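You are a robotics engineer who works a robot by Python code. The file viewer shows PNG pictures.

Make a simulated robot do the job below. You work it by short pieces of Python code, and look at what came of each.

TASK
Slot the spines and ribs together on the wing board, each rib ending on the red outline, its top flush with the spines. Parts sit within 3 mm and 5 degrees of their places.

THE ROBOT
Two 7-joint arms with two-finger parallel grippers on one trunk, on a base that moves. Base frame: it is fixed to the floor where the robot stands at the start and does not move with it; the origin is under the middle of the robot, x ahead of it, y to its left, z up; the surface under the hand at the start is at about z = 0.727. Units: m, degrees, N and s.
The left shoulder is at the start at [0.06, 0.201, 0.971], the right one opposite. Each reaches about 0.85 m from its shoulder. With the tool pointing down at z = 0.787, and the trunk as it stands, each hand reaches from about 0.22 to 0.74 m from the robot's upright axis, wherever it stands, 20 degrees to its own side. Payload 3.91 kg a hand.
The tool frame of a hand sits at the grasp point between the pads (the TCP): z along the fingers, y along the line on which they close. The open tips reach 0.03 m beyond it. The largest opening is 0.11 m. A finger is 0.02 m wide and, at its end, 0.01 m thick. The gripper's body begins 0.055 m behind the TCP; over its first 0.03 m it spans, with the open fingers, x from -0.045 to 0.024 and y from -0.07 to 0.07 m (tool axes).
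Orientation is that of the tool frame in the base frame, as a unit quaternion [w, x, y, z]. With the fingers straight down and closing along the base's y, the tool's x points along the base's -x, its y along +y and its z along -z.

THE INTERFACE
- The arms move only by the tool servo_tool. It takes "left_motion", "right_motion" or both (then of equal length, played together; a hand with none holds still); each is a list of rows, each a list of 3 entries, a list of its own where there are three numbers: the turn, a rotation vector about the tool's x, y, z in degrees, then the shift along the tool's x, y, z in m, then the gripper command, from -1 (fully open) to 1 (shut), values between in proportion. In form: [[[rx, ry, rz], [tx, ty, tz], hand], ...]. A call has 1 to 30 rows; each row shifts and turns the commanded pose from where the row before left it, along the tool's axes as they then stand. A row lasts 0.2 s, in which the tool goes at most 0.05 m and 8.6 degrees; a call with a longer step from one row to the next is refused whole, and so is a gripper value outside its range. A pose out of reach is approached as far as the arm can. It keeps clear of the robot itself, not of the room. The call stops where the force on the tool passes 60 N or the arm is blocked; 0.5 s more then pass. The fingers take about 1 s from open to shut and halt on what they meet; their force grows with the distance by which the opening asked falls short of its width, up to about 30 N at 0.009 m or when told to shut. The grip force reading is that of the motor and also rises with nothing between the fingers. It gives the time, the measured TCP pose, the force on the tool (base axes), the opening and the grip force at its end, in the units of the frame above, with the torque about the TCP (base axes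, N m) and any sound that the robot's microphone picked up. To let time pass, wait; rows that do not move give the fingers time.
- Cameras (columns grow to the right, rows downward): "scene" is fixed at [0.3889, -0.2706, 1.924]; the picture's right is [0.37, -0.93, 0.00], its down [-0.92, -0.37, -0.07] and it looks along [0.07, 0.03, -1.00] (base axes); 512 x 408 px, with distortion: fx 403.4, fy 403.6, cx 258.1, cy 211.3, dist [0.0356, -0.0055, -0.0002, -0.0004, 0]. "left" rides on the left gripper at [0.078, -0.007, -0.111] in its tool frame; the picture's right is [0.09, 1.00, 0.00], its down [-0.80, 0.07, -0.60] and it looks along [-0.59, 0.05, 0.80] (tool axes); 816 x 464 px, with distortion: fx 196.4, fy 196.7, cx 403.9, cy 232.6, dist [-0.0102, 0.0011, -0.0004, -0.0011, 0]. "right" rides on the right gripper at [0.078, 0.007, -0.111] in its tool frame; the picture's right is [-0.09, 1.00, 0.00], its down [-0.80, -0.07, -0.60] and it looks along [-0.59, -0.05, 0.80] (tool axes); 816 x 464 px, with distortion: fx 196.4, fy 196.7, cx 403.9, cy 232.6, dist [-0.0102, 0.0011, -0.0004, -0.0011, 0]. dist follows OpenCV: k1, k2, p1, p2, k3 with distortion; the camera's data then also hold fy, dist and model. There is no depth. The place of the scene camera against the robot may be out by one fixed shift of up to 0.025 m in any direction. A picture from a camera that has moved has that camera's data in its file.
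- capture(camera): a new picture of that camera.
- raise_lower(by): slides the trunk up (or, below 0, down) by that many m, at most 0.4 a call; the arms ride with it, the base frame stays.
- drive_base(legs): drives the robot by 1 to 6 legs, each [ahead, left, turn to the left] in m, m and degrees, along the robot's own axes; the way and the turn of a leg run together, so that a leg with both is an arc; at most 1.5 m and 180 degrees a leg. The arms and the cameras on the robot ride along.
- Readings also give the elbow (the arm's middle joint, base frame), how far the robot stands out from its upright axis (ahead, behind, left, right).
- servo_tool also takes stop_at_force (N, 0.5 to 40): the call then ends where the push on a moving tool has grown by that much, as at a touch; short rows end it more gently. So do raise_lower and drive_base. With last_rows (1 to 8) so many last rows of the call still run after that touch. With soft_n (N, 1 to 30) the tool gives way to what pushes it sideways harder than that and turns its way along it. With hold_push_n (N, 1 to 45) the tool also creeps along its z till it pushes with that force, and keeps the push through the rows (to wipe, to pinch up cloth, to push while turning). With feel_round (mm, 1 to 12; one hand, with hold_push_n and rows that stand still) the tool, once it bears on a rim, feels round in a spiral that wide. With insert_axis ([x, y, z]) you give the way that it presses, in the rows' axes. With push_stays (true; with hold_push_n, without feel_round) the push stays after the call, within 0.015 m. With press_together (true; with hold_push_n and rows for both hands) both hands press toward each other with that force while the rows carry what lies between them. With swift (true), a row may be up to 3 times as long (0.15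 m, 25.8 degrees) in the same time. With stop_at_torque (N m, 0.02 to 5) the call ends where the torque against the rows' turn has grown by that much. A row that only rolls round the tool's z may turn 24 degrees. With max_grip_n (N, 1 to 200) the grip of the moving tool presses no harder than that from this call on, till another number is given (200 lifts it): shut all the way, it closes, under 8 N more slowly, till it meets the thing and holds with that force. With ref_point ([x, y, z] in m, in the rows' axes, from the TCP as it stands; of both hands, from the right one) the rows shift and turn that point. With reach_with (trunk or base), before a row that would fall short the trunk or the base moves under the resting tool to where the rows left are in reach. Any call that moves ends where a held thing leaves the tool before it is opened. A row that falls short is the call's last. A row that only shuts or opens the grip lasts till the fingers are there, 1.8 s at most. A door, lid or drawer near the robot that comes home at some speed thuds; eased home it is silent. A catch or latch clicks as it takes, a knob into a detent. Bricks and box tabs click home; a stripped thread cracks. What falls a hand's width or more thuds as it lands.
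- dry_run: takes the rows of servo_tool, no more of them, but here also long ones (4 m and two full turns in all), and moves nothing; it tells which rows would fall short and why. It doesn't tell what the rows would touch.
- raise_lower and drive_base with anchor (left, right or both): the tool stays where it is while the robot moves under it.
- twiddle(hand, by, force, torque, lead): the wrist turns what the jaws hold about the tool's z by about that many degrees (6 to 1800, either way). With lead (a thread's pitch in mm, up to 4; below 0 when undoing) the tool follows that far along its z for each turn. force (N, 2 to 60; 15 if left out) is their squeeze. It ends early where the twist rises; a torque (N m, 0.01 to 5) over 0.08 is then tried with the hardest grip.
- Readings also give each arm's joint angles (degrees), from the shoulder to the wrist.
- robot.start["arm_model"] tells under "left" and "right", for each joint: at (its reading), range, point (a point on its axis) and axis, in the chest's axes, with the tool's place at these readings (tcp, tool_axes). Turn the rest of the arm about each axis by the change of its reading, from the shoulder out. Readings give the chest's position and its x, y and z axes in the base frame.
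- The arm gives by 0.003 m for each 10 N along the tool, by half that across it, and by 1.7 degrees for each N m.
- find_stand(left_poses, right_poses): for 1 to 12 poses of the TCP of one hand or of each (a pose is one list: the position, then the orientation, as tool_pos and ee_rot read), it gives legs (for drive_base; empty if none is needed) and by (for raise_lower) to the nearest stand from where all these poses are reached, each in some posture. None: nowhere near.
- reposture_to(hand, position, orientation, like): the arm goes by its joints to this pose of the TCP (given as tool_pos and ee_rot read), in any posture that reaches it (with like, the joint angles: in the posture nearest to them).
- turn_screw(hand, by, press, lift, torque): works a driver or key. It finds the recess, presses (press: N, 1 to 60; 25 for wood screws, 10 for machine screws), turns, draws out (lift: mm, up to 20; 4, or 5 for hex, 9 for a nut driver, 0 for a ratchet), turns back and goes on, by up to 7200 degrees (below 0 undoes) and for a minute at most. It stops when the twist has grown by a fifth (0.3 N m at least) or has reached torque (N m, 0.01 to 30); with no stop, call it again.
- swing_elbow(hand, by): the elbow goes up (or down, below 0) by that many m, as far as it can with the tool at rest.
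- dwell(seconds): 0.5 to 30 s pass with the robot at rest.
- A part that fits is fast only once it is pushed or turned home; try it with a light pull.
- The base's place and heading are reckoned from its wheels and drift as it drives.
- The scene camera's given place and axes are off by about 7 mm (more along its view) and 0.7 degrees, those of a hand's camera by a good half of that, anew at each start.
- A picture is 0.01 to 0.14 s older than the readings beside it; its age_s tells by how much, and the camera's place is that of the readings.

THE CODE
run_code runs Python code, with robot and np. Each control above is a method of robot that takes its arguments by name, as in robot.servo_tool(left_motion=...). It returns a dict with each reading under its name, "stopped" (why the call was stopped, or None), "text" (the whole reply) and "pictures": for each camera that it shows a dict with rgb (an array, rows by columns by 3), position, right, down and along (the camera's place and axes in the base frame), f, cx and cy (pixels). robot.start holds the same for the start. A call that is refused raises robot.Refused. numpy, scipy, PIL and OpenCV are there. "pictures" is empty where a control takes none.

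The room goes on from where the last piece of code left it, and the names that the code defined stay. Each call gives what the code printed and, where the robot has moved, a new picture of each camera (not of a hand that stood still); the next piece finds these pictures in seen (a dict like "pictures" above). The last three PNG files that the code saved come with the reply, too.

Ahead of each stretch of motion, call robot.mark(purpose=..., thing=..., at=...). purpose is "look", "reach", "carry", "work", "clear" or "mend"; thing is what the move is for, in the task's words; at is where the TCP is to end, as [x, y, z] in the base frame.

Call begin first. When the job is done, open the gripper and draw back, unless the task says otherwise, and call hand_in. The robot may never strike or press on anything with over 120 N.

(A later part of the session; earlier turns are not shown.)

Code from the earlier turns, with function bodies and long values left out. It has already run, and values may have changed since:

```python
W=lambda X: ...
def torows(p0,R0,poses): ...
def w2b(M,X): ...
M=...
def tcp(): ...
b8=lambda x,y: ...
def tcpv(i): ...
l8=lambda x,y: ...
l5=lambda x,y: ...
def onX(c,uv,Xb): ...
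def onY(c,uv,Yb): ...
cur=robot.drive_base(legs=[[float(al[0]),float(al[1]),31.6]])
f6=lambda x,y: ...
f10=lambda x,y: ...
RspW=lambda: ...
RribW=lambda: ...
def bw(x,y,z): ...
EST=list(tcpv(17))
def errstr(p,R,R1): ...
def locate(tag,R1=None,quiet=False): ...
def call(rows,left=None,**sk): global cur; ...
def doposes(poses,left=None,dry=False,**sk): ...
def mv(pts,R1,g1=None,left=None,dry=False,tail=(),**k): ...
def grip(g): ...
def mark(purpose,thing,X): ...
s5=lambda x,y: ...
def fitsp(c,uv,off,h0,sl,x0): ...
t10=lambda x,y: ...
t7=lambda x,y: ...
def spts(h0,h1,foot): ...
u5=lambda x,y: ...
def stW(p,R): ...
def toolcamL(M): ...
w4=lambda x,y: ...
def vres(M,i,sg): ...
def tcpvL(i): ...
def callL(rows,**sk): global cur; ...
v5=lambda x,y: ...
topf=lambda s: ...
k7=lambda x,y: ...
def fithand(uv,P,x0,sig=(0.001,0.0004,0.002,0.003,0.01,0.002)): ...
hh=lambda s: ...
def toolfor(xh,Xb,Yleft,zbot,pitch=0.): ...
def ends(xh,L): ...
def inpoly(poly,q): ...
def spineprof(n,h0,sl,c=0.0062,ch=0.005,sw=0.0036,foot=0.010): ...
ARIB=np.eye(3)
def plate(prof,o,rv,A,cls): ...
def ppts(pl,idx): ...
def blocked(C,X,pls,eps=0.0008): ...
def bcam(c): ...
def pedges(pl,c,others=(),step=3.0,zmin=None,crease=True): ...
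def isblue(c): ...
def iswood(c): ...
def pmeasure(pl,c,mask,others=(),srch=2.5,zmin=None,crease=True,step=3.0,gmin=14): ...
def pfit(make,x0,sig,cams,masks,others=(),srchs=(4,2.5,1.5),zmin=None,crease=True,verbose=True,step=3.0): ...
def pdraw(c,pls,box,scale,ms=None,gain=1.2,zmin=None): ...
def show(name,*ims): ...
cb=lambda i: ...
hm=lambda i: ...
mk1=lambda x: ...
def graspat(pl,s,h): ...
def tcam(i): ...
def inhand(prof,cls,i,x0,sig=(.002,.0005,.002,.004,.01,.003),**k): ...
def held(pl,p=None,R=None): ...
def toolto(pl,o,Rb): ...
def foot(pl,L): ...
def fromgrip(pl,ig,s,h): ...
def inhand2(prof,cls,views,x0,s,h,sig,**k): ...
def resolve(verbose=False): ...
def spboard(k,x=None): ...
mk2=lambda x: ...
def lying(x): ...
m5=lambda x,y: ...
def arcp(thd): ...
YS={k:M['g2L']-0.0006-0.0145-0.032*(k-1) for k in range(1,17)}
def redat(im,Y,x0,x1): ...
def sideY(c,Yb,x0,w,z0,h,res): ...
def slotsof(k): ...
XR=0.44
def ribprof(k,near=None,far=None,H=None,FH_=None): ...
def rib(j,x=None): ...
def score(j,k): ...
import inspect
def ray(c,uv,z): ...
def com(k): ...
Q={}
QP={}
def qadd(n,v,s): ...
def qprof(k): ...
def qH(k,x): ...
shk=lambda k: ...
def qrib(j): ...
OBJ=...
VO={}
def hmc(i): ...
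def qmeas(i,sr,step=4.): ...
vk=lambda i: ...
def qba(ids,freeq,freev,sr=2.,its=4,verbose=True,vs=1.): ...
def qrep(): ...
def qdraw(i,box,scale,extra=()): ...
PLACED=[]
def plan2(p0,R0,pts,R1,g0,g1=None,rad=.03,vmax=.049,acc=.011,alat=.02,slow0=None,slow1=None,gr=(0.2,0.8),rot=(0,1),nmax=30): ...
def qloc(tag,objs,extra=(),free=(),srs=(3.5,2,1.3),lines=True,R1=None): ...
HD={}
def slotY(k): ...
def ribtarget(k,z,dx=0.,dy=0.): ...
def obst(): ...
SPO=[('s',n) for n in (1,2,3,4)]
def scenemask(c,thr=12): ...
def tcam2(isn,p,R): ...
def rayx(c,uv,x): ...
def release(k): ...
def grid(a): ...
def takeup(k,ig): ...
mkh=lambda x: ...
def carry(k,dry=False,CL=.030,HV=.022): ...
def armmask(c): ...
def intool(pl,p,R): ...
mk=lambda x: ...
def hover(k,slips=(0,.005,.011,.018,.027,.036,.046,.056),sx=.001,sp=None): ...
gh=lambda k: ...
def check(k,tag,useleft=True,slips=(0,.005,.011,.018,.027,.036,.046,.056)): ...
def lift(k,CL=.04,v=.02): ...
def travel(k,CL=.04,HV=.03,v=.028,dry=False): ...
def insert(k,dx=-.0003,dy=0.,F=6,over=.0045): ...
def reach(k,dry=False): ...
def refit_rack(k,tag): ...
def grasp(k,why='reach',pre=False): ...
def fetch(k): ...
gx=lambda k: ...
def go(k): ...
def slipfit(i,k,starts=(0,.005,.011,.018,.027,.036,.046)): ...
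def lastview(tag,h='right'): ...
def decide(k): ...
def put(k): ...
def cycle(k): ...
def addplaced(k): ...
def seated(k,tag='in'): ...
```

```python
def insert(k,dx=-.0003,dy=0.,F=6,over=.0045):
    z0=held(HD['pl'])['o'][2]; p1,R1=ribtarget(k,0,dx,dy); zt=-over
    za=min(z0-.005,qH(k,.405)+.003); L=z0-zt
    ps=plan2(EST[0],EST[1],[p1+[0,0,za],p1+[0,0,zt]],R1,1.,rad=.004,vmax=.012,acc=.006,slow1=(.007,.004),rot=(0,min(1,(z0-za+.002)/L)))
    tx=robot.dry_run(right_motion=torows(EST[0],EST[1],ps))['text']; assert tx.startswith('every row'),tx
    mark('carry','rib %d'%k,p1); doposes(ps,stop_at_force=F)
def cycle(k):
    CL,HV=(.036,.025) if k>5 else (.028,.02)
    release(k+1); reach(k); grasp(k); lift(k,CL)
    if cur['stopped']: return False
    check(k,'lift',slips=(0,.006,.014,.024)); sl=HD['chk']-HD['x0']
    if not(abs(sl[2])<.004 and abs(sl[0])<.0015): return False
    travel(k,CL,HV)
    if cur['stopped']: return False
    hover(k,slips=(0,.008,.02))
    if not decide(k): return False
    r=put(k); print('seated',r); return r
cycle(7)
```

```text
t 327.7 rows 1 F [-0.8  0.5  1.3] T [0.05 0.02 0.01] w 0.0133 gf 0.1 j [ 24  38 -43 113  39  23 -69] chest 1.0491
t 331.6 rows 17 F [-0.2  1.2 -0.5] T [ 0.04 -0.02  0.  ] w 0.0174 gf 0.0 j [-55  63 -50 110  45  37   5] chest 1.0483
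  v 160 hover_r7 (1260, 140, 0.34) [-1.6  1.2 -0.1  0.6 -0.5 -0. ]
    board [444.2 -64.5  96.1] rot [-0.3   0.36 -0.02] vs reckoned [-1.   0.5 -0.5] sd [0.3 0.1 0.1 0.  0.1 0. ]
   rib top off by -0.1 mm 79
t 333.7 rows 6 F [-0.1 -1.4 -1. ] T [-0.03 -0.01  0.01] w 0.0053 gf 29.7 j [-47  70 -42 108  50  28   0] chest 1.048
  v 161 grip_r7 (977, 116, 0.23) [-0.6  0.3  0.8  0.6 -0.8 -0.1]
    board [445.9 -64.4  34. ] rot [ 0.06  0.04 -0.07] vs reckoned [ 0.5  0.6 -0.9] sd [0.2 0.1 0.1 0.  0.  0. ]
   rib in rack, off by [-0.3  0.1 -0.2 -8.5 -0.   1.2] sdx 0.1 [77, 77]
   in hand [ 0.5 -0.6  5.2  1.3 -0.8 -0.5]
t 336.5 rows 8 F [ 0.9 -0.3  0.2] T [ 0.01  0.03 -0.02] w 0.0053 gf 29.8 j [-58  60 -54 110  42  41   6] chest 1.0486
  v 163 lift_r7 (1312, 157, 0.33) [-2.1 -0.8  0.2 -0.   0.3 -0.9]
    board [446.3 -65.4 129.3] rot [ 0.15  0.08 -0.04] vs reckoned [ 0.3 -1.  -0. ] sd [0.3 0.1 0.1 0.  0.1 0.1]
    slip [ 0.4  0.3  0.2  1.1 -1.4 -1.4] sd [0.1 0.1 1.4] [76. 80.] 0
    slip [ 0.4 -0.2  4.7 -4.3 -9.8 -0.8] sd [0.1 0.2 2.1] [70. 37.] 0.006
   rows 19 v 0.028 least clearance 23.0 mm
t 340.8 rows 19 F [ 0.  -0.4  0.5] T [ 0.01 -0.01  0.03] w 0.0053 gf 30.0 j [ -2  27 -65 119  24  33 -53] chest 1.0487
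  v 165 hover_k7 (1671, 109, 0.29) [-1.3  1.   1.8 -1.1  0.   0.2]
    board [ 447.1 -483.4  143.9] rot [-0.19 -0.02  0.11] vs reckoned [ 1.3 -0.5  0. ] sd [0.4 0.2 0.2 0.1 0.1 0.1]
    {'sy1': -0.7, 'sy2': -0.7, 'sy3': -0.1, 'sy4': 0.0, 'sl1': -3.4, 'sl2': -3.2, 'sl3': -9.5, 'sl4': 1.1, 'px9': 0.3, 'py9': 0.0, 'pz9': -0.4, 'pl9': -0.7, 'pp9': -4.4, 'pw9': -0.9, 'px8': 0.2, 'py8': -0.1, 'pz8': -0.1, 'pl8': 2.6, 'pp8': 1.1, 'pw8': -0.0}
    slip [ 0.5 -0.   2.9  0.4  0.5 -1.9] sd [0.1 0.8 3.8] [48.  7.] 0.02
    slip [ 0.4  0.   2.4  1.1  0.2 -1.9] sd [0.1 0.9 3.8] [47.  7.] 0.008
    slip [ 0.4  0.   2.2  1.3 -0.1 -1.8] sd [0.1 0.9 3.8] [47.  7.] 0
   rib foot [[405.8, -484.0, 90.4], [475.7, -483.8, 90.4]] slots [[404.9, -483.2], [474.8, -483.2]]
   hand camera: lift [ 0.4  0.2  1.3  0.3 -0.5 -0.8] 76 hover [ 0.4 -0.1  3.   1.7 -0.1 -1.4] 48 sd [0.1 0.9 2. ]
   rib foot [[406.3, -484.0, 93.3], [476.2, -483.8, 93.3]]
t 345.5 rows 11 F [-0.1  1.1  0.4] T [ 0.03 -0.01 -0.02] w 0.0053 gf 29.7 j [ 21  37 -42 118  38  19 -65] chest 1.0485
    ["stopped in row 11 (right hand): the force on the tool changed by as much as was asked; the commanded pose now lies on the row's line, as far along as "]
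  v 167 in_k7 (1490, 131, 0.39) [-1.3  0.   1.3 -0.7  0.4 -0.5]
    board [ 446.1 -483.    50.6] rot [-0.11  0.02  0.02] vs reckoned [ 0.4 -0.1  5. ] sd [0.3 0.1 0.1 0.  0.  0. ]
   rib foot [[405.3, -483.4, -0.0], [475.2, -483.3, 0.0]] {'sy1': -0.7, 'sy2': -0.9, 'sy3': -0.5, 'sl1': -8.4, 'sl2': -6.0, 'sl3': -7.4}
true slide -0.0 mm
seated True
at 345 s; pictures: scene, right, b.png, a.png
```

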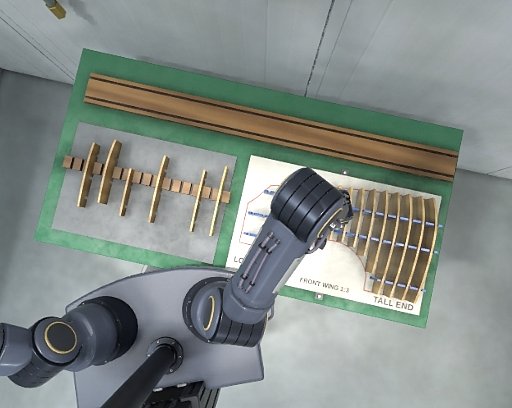

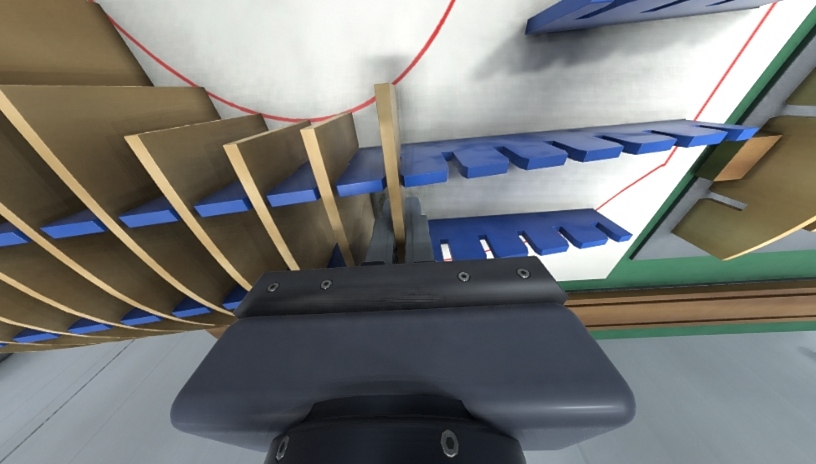

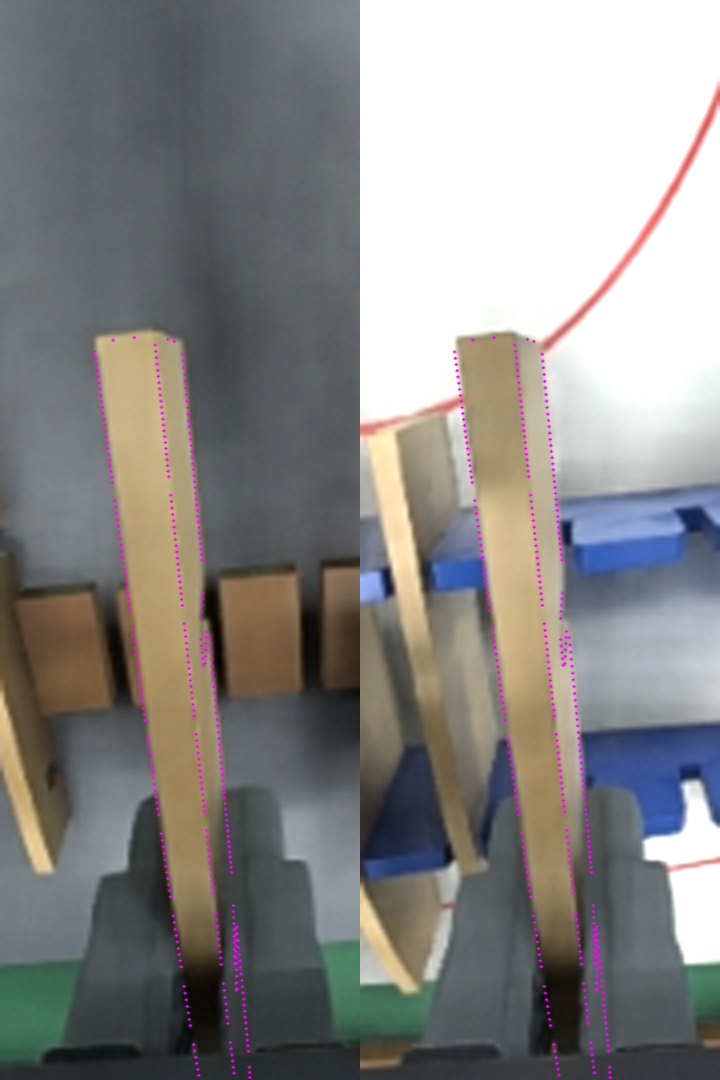

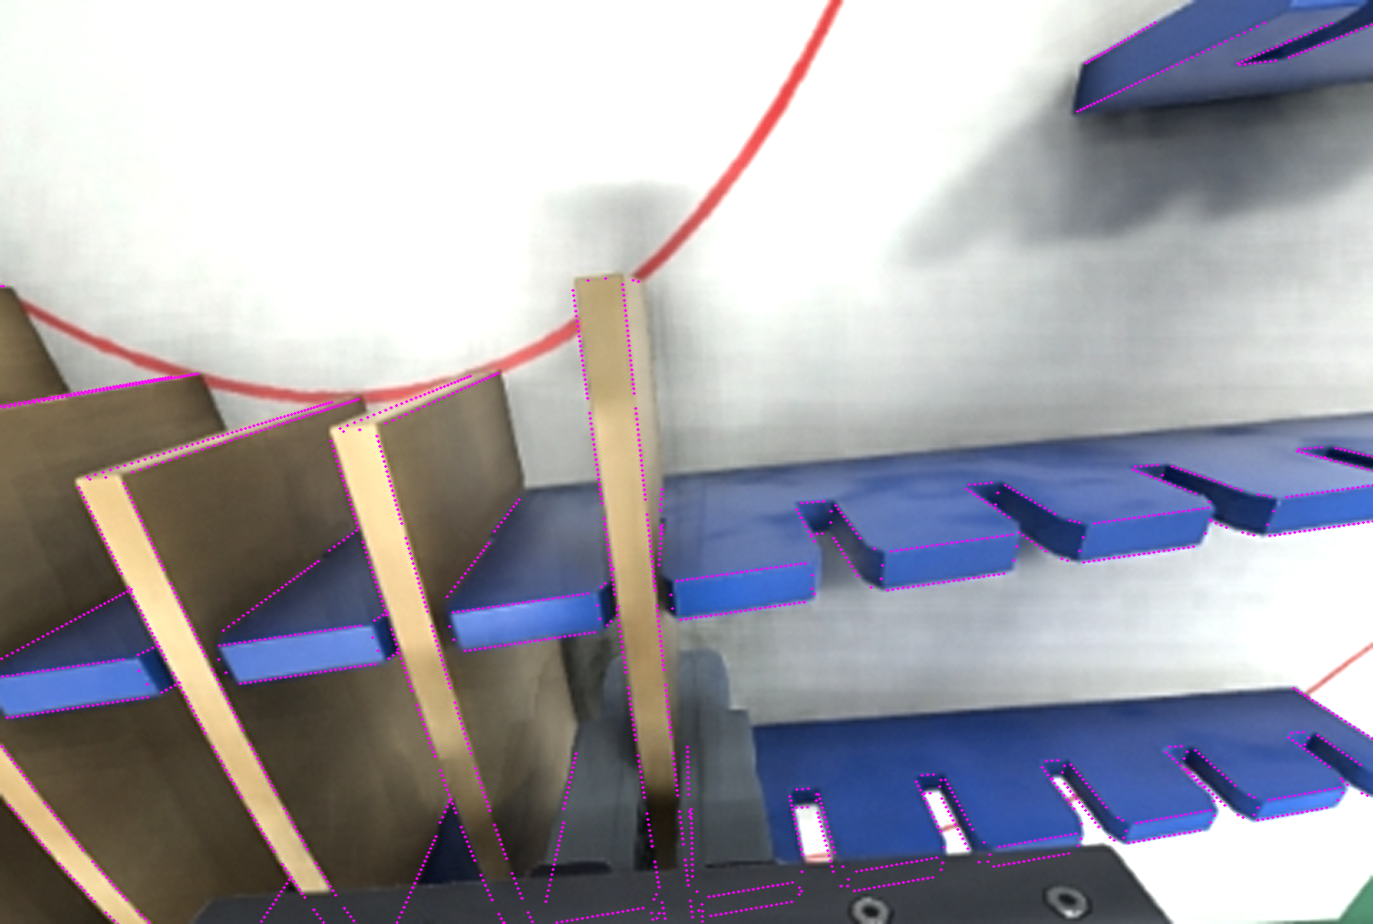

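```python
gx=lambda k:float(np.clip(com(k)[0],.4235,.453)) if k>1 else .384
cycle(6)
```

```text
t 346.2 rows 1 F [ 0.5 -0.2  0.3] T [-0.01 -0.03  0.01] w 0.0134 gf 0.1 j [ 22  37 -41 118  38  19 -66] chest 1.0486
t 350.6 rows 20 F [0.7 0.3 0.4] T [-0.01  0.01 -0.03] w 0.0174 gf 0.0 j [-61  83 -50  71  43  58  35] chest 1.0498
  v 168 hover_r6 (623, 40, 0.14) [ 1.2  0.1 -0.7  1.2 -0.4 -1.8]
    board [431.2 147.1  94.4] rot [ 0.06 -0.11 -0.06] vs reckoned [0.2 1.6 2.6] sd [0.5 0.3 0.3 0.1 0.1 0.1]
   rib top off by -0.5 mm 82
t 352.6 rows 6 F [-0.4  0.3 -0.2] T [ 0.04 -0.01  0.03] w 0.0052 gf 30.3 j [-58  88 -47  70  45  52  35] chest 1.0498
  v 169 grip_r6 (617, 26, 0.15) [-0.4  2.4 -1.2  1.2  0.8 -0.6]
    board [430.5 145.2  34.5] rot [ 0.05 -0.15 -0.01] vs reckoned [-0.5 -0.4 -0.4] sd [0.4 0.3 0.3 0.1 0.1 0.1]
   rib in rack, off by [-0.2 -0.3 -0.   3.3 -0.4  0.8] sdx 0.1 [79, 42]
   in hand [-0.4  0.4  8.1  2.1  2.6  0.3]
t 354.6 rows 8 F [-0.3 -0.7 -1. ] T [-0.02 -0.01  0.  ] w 0.0052 gf 30.4 j [-63  79 -52  72  42  61  36] chest 1.0478
  v 171 lift_r6 (674, 54, 0.17) [-0.1  0.1  0.5  0.3 -0.7 -0.6]
    board [430.5 145.2 130.6] rot [ 0.03 -0.18 -0.07] vs reckoned [-0.1  0.   0.7] sd [0.5 0.3 0.2 0.1 0.1 0.1]
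    slip [ 0.3  0.3  0.4  0.6 -0.  -2.5] sd [0.1 0.1 1.8] [75. 79.] 0
    slip [-0.2 -0.4  7.1 -6.7 -0.5 -1.9] sd [0.1 0.2 2.9] [72. 37.] 0.006
   rows 25 v 0.028 least clearance 23.5 mm
t 360.1 rows 25 F [ 0.4  0.8 -0.3] T [0.01 0.04 0.02] w 0.0052 gf 30.0 j [ -7  25 -65 125  23  29 -49] chest 1.0497
  v 173 hover_k6 (1642, 133, 0.31) [-0.5  0.4  0.4  0.3 -0.3 -0.9]
    board [ 430.7 -451.7  138.2] rot [ 0.07 -0.13 -0.02] vs reckoned [ 0.2 -0.7 -1.3] sd [0.4 0.2 0.2 0.1 0.1 0.1]
    {'sy1': -0.5, 'sy2': -0.5, 'sy3': -0.0, 'sy4': -0.3, 'sl1': -4.4, 'sl2': -4.8, 'sl3': -4.3, 'sl4': -4.7, 'px8': -0.2, 'py8': -0.1, 'pz8': -0.0, 'pl8': -0.3, 'pp8': 0.6, 'pw8': 0.8, 'px7': 0.1, 'py7': -0.1, 'pz7': -0.2, 'pl7': 2.2, 'pp7': 1.5, 'pw7': 0.8}
    slip [ 0.5  0.   2.3  0.7  0.6 -2.6] sd [0.1 0.8 3.8] [59.  8.] 0.008
    slip [ 0.4 -0.1  2.7  0.   1.3 -1.8] sd [0.3 0.8 3.9] [59.  8.] 0.02
    slip [ 0.5  0.1  2.   0.8  0.3 -2.6] sd [0.1 0.8 3.8] [59.  8.] 0
   rib foot [[404.6, -452.0, 84.9], [474.5, -451.8, 84.8]] slots [[404.9, -451.0], [474.8, -451.0]]
   hand camera: lift [ 0.5  0.1  2.3 -1.6 -0.5 -2.2] 76 hover [ 0.4  0.   1.7  2.1 -0.  -1.9] 61 sd [0.1 0.8 2. ]
   rib foot [[405.1, -452.0, 87.1], [475.0, -451.9, 87.1]]
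t 364.4 rows 10 F [0.3 0.8 1.4] T [-0.01  0.06  0.01] w 0.0052 gf 30.3 j [ 20  35 -38 124  37  13 -62] chest 1.0496
    ["stopped in row 10 (right hand): the force on the tool changed by as much as was asked; the commanded pose now lies on the row's line, as far along as "]
  v 175 in_k6 (1530, 109, 0.4) [-2.1  0.5  2.7 -0.4 -0.6 -1.2]
    board [ 430.2 -451.6   51.1] rot [ 0.17 -0.24 -0.12] vs reckoned [-0.3 -0.8  5. ] sd [0.3 0.1 0.1 0.1 0.  0. ]
   rib foot [[404.6, -451.7, -0.0], [474.6, -451.7, 0.1]] {'sy1': -1.3, 'sy2': -1.0, 'sy3': -0.2, 'sl1': -11.8, 'sl2': -11.2, 'sl3': -2.8}
true slide 0.0 mm
seated True
at 364 s; pictures: scene, right, b.png, a.png
```

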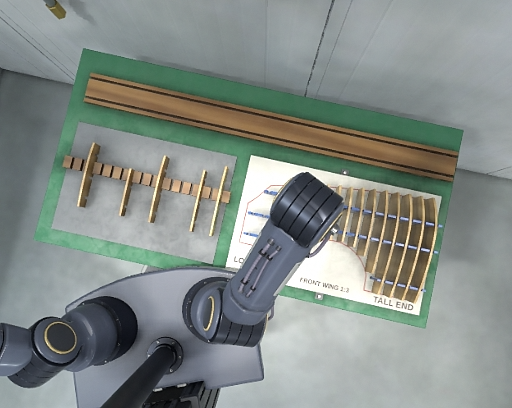

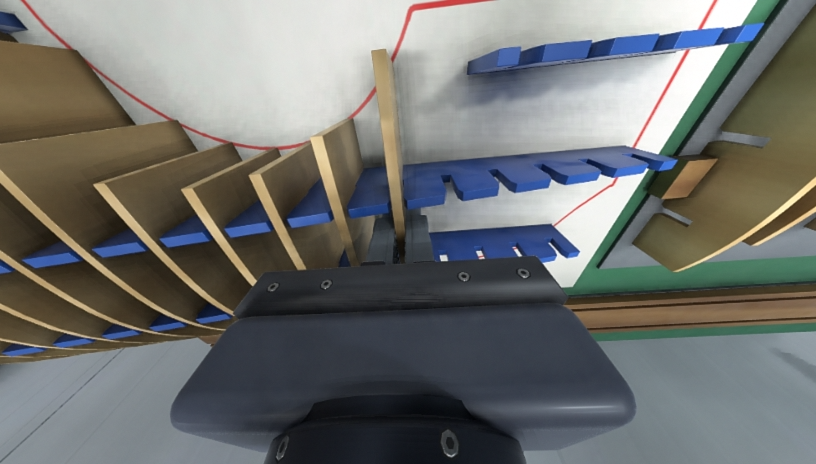

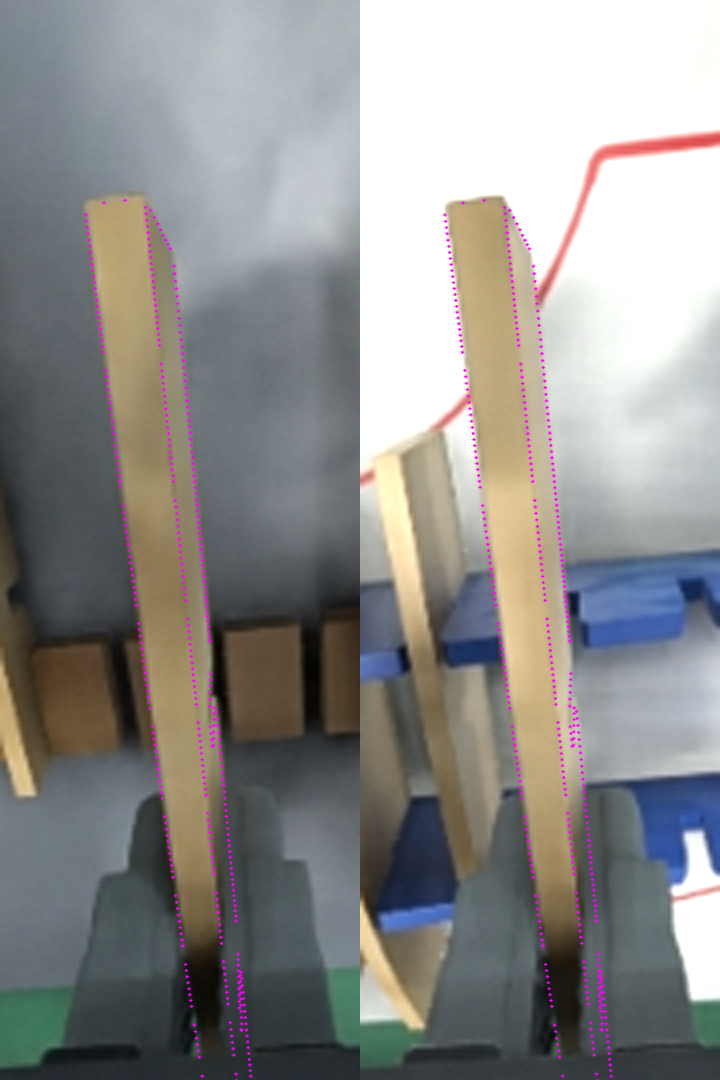

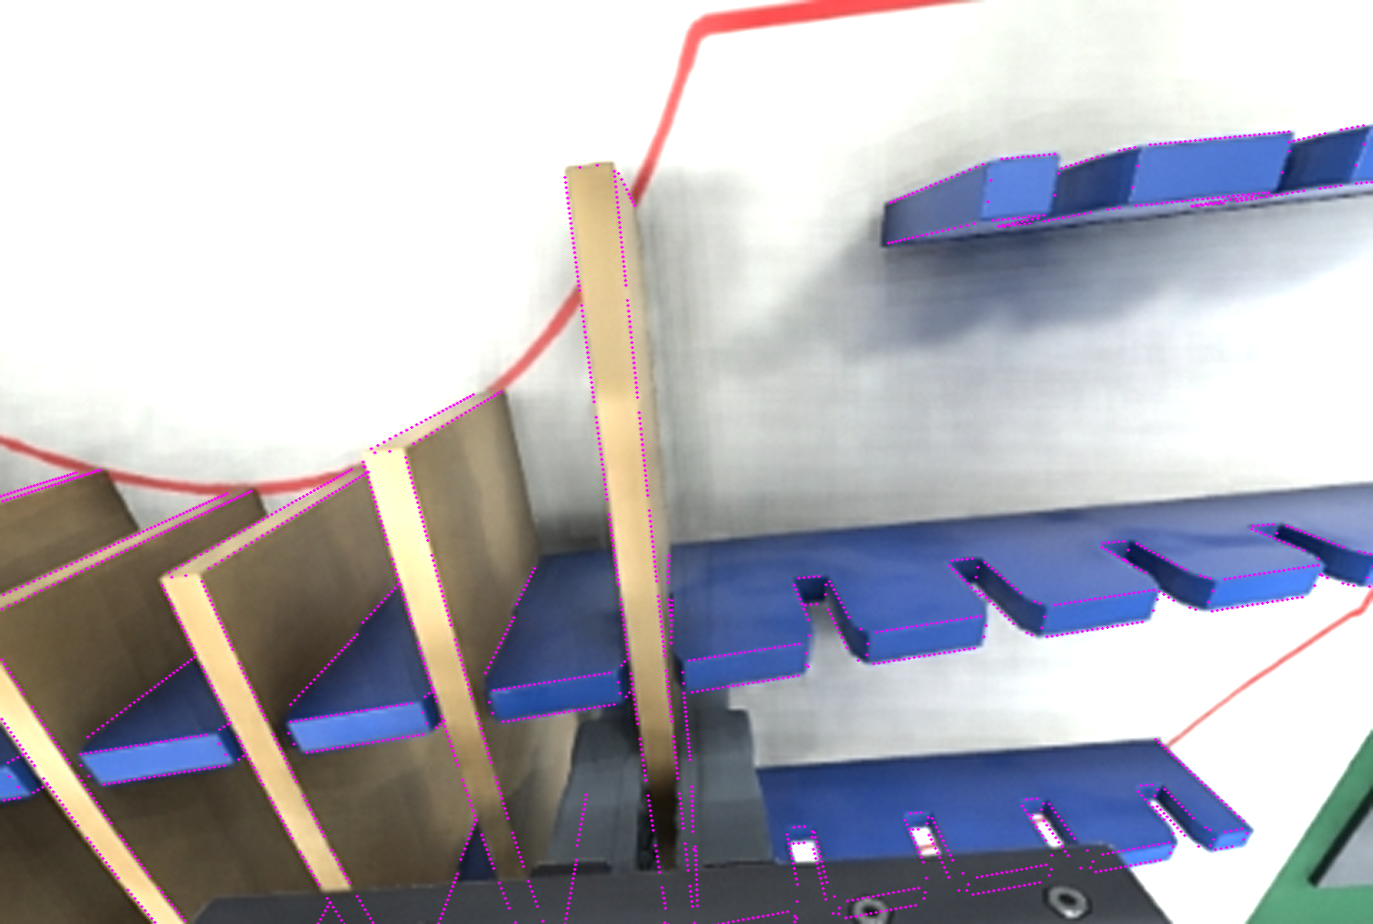

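```python
def put(k):
    lean=np.mean([Q['sl1'],Q['sl2']]) if k>1 else Q['sl2']
    dy=float(np.clip(-.0002-np.mean([y for _,y in slotY(k)])+YS[k],-.0003,.0003))
    insert(k,dx=float(np.clip(lean*qH(k,.405)/2*.5,-.0003,.0003)),dy=dy,over=.0045); i=seated(k)
    sl=w2b(M,EST[0])[2]-(w2b(M,tcpv(HD['ig'])[0])[2]-Q['rkZ']); print('true slide %.1f mm'%(sl*1e3))
    z=held(HD['pl'])['o'][2]; return -.004<z<.0015 and (bool(cur['stopped']) or W(cur['right_contact_force'])[2]>2.5)
cycle(5)
```

```text
t 365.8 rows 1 F [-0.8  0.  -0.8] T [ 0.   -0.04 -0.04] w 0.0132 gf 0.1 j [ 20  35 -38 124  37  13 -62] chest 1.0497
t 369.2 rows 13 F [0.5 0.4 0.2] T [-0.   -0.01 -0.01] w 0.0173 gf 0.1 j [-40  51 -47 127  44  21 -14] chest 1.0487
  v 176 hover_r5 (1023, 114, 0.26) [-1.2 -0.3 -0.3  0.6 -0.4  0.6]
    board [ 423.8 -183.9   86.2] rot [-0.16  0.24 -0.12] vs reckoned [ 0.3  1.4 -0.3] sd [0.4 0.1 0.1 0.  0.1 0. ]
   rib top off by -0.1 mm 113
t 371.1 rows 5 F [ 0.5  0.  -0.1] T [-0.02  0.   -0.03] w 0.0055 gf 29.9 j [-26  55 -33 126  48   9 -20] chest 1.0487
  v 177 grip_r5 (886, 122, 0.38) [-0.6 -1.8  1.5  0.3 -0.1 -1.4]
    board [ 423.1 -185.    34.5] rot [ 0.32 -0.05  0.38] vs reckoned [-0.7  0.2 -0.4] sd [0.3 0.1 0.1 0.  0.  0. ]
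   rib in rack, off by [-0.1  0.2 -0.2  2.2 -0.5  2.2] sdx 0.2 [121, 39]
   in hand [-0.6 -0.3 10.8  7.9  0.9  6.8]
t 373.0 rows 7 F [0.3 0.4 0. ] T [0.01 0.03 0.01] w 0.0054 gf 30.4 j [-46  49 -52 128  43  25 -14] chest 1.0511
  v 179 lift_r5 (1522, 112, 0.31) [ 0.8 -0.2  0.7  0.5 -0.2 -0.9]
    board [ 424.  -185.6  108.6] rot [ 0.3  -0.03  0.42] vs reckoned [ 1.  -0.6  1. ] sd [0.3 0.1 0.1 0.  0.1 0. ]
    slip [  0.8   0.1   1.7  -0.8 -19.6   0.8] sd [0.3 0.3 4.1] [152.   9.] 0.024
    slip [  0.6   0.2   1.4  -0.3 -15.4   1. ] sd [0.4 0.3 4.1] [152.   7.] 0.014
   rows 12 v 0.028 least clearance 18.1 mm
t 376.4 rows 12 F [ 0.3 -1.1 -0.3] T [-0.   -0.01 -0.02] w 0.0054 gf 30.1 j [-10  26 -63 130  24  24 -45] chest 1.0494
  v 181 hover_k5 (1573, 118, 0.29) [-0.8  1.   1.1 -0.3 -0.1 -0.6]
    board [ 422.3 -419.2  128.8] rot [-0.12 -0.19 -0.08] vs reckoned [-0.6  0.2 -0.8] sd [0.4 0.2 0.2 0.1 0.1 0.1]
    {'sy1': -1.2, 'sy2': -0.5, 'sy3': -0.1, 'sy4': 0.3, 'sl1': -6.0, 'sl2': -8.1, 'sl3': -7.1, 'sl4': -5.8, 'px7': 0.1, 'py7': -0.0, 'pz7': -0.1, 'pl7': 0.0, 'pp7': 1.4, 'pw7': 1.0, 'px6': -0.6, 'py6': -0.0, 'pz6': -0.3, 'pl6': 0.7, 'pp6': -2.1, 'pw6': 1.4}
    slip [ 0.7  0.   2.3 -0.9 -9.  -0.5] sd [ 0.5  1.  10.2] [79.  7.] 0.02
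    slip [ 0.3 -0.   3.1 -1.1  8.2  0.8] sd [ 0.5  1.  10.2] [81.  6.] 0.02
    slip [ 0.4  0.   2.3 -0.9  2.7  0.4] sd [ 0.5  1.  10.3] [77.  7.] 0
   rib foot [[404.1, -419.5, 75.1], [474.0, -419.6, 75.9]] slots [[404.9, -419.0], [474.8, -419.7]]
   hand camera: lift [ 0.   0.1  2.8 -0.9 -0.3  1.8] 152 hover [ 0.1  0.   1.9 -0.7 -6.4  0.3] 79 sd [0.3 1.  8.2]
   rib foot [[404.4, -419.5, 77.6], [474.4, -419.6, 77.7]]
t 380.5 rows 10 F [ 0.6 -1.3 -1. ] T [-0.01 -0.03  0.02] w 0.0054 gf 30.0 j [ 17  35 -35 128  35   9 -56] chest 1.0493
    ["stopped in row 10 (right hand): the force on the tool changed by as much as was asked; the commanded pose now lies on the row's line, as far along as "]
  v 183 in_k5 (1300, 122, 0.53) [-1.5  2.3  2.1  0.4 -1.3 -0.3]
    board [ 422.3 -418.6   52.1] rot [-0.11 -0.27 -0.05] vs reckoned [-0.5  0.2  5.4] sd [0.4 0.2 0.1 0.1 0.1 0. ]
   rib foot [[404.5, -418.9, 0.8], [474.4, -419.0, 1.1]] {'sy1': -2.0, 'sy2': -0.2, 'sy3': -0.1, 'sl1': -13.0, 'sl2': -21.1, 'sl3': -6.9}
true slide 0.9 mm
seated True
at 380 s; pictures: scene, right, b.png, a.png
```

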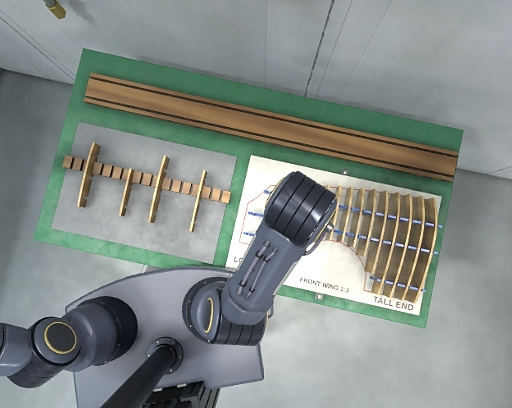

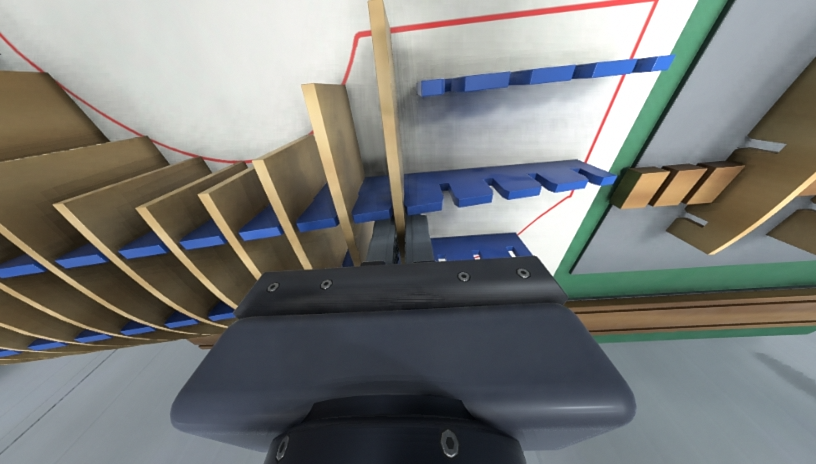

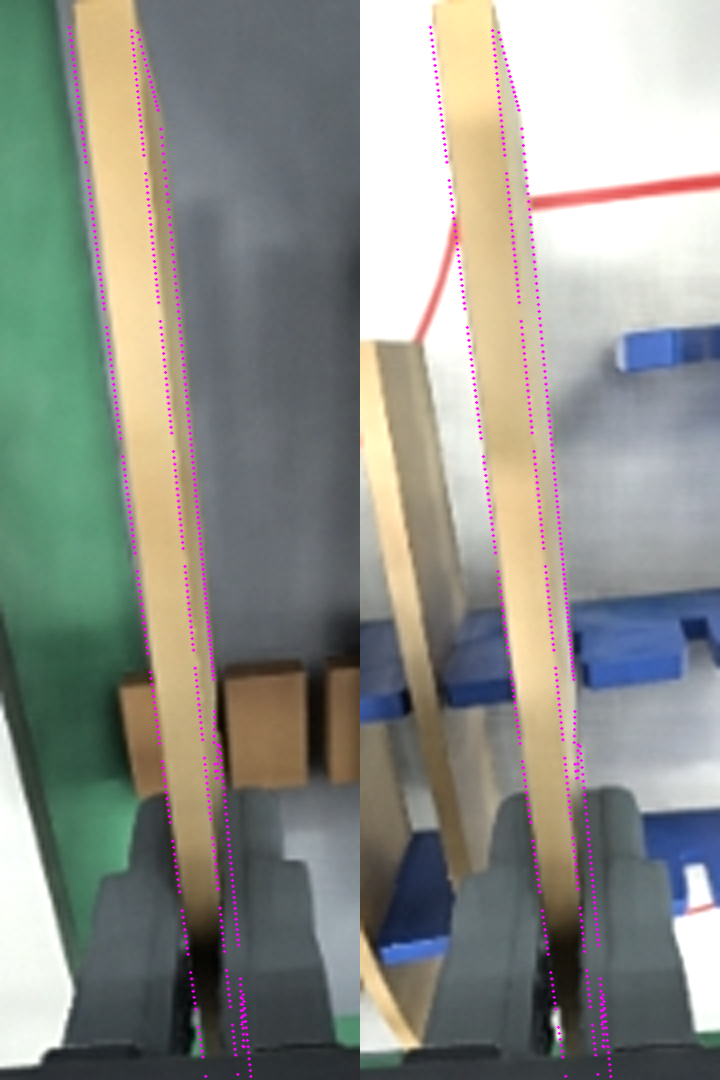

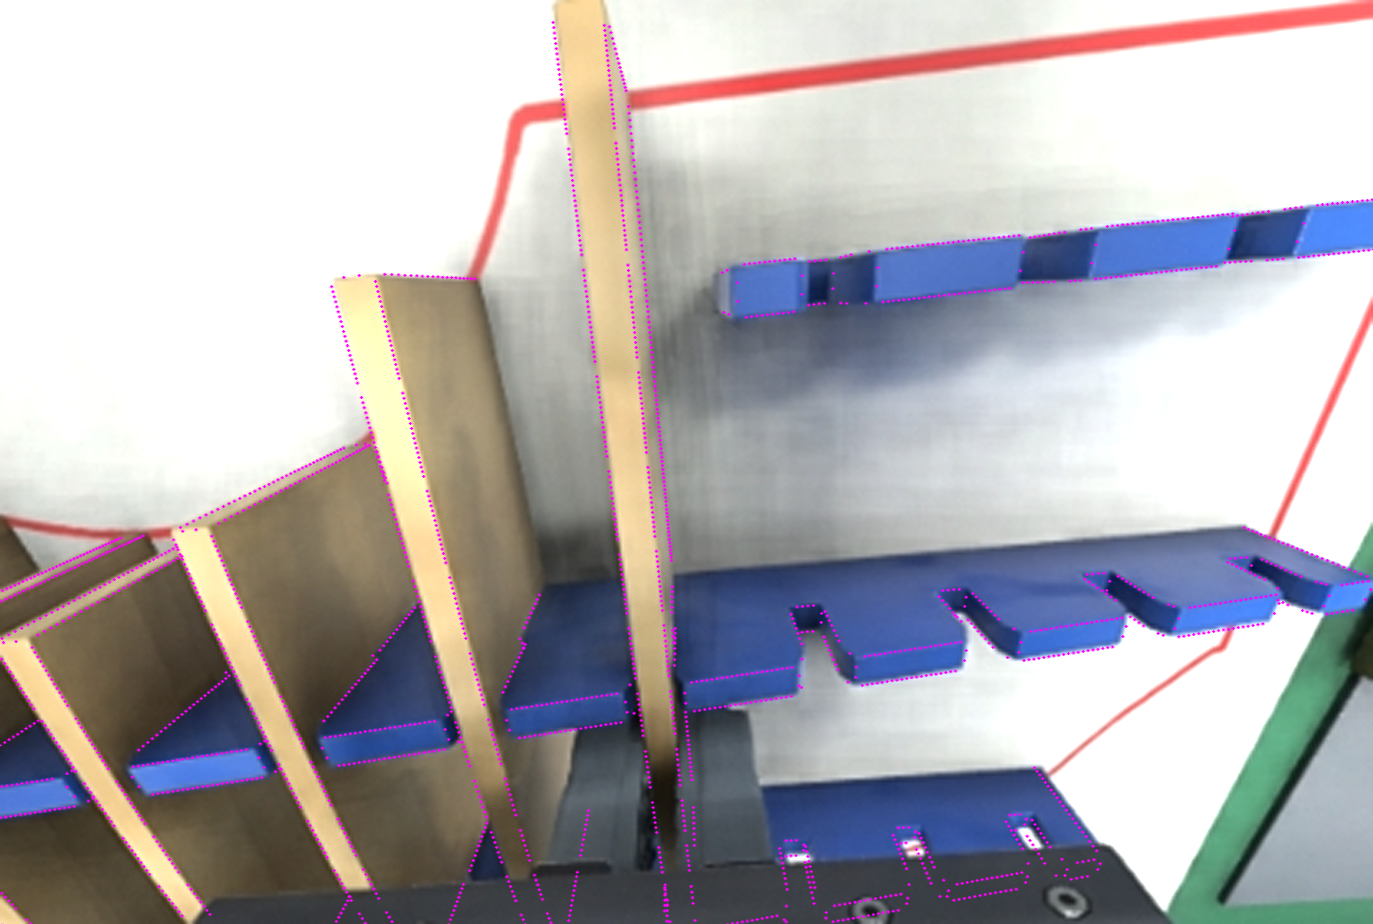

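```python
qadd('pya',-.0006,.001); QP['pya']=(0.,.001); Q['sy1']=-.0008
def addplaced(k):
    for a,s_ in (('px',.0007),('py',.0005),('pz',.0015),('pl',.008),('pp',.008),('pw',.004)): qadd(a+str(k),0.,s_)
    OBJ[('p',k)]=((lambda k=k:plate(qprof(k),[XR+Q['px%d'%k],YS[k]+Q['pya']+Q['py%d'%k],Q['pz%d'%k]],[Q['pl%d'%k],Q['pp%d'%k],Q['pw%d'%k]],ARIB,'wood')),[a+str(k) for a in('px','py','pz','pl','pp','pw')]+['pya']+shk(k))
    if k not in PLACED: PLACED.append(k)
for k in list(PLACED): addplaced(k)
import re
def regsrc(f,a,b):
    s=SRC.get(f.__name__) or inspect.getsource(f); assert a in s; s=s.replace(a,b); SRC[f.__name__]=s; exec(s,globals())
SRC={}
regsrc(hover,"fr=[a+str(n) for a in('sy','sl') for n in (1,2,3,4)]+[a+str(q) for q in PLACED[-2:]","fr=['pya']+[a+str(n) for a in('sy','sl') for n in (1,2,3)]+[a+str(q) for q in PLACED")
regsrc(hover,"for n in fr})","for n in fr[:7]})")
regsrc(seated,"fr=[a+str(n) for a in('sy','sl') for n in (1,2,3)]","fr=['pya']+[a+str(n) for a in('sy','sl') for n in (1,2,3)]+[a+str(q) for q in PLACED for a in('px','py','pl')]")
regsrc(seated,"for n in fr})","for n in fr[:7]})")
regsrc(put,"dx=float(np.clip(lean*qH(k,.405)/2*.5,-.0003,.0003))","dx=.0002")
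cycle(4)
```

```text
t 381.2 rows 1 F [-0.   0.4  0.8] T [ 0.    0.01 -0.03] w 0.0134 gf 0.1 j [ 16  35 -36 128  35   9 -55] chest 1.0494
t 385.0 rows 16 F [-0.4 -0.  -0.5] T [ 0.01 -0.01  0.02] w 0.0172 gf 0.1 j [-58  68 -46 104  44  38  15] chest 1.0504
  v 184 hover_r4 (739, 131, 0.19) [ 3.1 -0.8  1.1  0.  -0.7 -0.5]
    board [422.8  -4.   81.3] rot [-0.11  0.39 -0.08] vs reckoned [-0.7  0.9 -0.3] sd [0.3 0.2 0.2 0.1 0.1 0. ]
   rib top off by 0.0 mm 90
t 387.3 rows 5 F [ 0.2 -1.2  0. ] T [-0.02 -0.03  0.06] w 0.0049 gf 29.9 j [-54  74 -42 102  48  32  12] chest 1.0509
  v 185 grip_r4 (583, 115, 0.15) [-0.6  0.2  0.3  0.6 -1.7 -0.1]
    board [423.3  -4.2  34.5] rot [-0.11 -0.12 -0.07] vs reckoned [-0.1  0.7 -0.4] sd [0.3 0.1 0.1 0.  0.1 0. ]
   rib in rack, off by [ 0.2  0.5 -0.1  0.6  0.4 -2.6] sdx 0.2 [88, 69]
   in hand [-0.  -0.7 13.3 -0.8  2.2 -0.6]
t 389.2 rows 7 F [-0.4 -0.  -0.6] T [ 0.01 -0.    0.01] w 0.0049 gf 30.4 j [-61  66 -49 104  42  41  17] chest 1.0509
  v 187 lift_r4 (857, 130, 0.23) [-1.7 -1.2 -0.5  0.3 -0.1 -1.7]
    board [424.   -3.5 107.6] rot [-0.04 -0.08 -0.09] vs reckoned [0.6 0.6 0.7] sd [0.4 0.2 0.2 0.1 0.1 0.1]
    slip [-0.1  0.3  0.2  0.9 -1.4  0.4] sd [0.1 0.1 1.3] [119.  99.] 0
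    slip [ -0.1  -0.1   4.6  -3.8 -11.1  -1.1] sd [0.2 0.1 1.9] [108.  44.] 0.014
   rows 18 v 0.028 least clearance 18.7 mm
t 393.1 rows 18 F [ 0.5  0.  -1. ] T [-0.01  0.05 -0.01] w 0.0049 gf 30.1 j [-14  28 -60 131  24  22 -40] chest 1.0492
  v 189 hover_k4 (1623, 113, 0.19) [-0.8  0.4 -0.3 -0.3 -0.  -0.2]
    board [ 424.6 -389.4  123.7] rot [ 0.06 -0.14 -0.1 ] vs reckoned [ 1.2 -2.7 -0.9] sd [0.7 0.3 0.3 0.1 0.2 0.1]
    {'pya': -1.0, 'sy1': -0.6, 'sy2': -0.1, 'sy3': -0.1, 'sl1': -14.3, 'sl2': -20.2, 'sl3': -6.6}
    slip [ 0.6  0.1  2.7 -1.1  1.5 -0.7] sd [ 0.5  1.2 12. ] [78.  3.] 0.008
    slip [ 0.5  0.1  2.3 -0.6  6.6 -0.1] sd [ 0.6  1.2 12.2] [77.  3.] 0
    slip [ 0.4  0.   3.  -1.1  9.2 -0.2] sd [ 0.5  1.2 12. ] [77.  3.] 0.008
   rib foot [[345.4, -389.4, 70.0], [405.4, -389.5, 69.9], [475.4, -389.6, 69.8]] slots [[344.9, -386.7], [404.9, -386.6], [474.8, -387.1]]
   hand camera: lift [-0.   0.2  1.4 -0.2 -0.4  0.6] 120 hover [ 0.1  0.   2.8 -0.8  9.2  0.4] 77 sd [ 0.3  1.1 10. ]
   rib foot [[346.0, -389.4, 72.6], [406.1, -389.5, 72.6], [476.0, -389.7, 72.6]]
t 396.8 rows 9 F [ 0.3 -0.1  3.1] T [-0.03 -0.04 -0.01] w 0.0049 gf 30.2 j [ 11  36 -34 130  33   7 -48] chest 1.0492
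    ["stopped in row 9 (right hand): the force on the tool changed by as much as was asked; the commanded pose now lies on the row's line, as far along as t"]
  v 191 in_k4 (1497, 111, 0.23) [-2.4  0.8  0.6 -0.4 -1.2 -0.5]
    board [ 423.5 -385.8   51.5] rot [ 0.   -0.14 -0.1 ] vs reckoned [-0.1  0.7  4.9] sd [0.4 0.3 0.2 0.1 0.1 0. ]
   rib foot [[345.0, -385.9, 0.3], [405.0, -386.0, 0.3], [474.9, -386.1, 0.4]] {'pya': -0.8, 'sy1': 0.1, 'sy2': 0.3, 'sy3': 0.5, 'sl1': -3.7, 'sl2': -5.6, 'sl3': -4.4}
true slide 0.4 mm
seated True
at 397 s; pictures: scene, right, b.png, a.png
```

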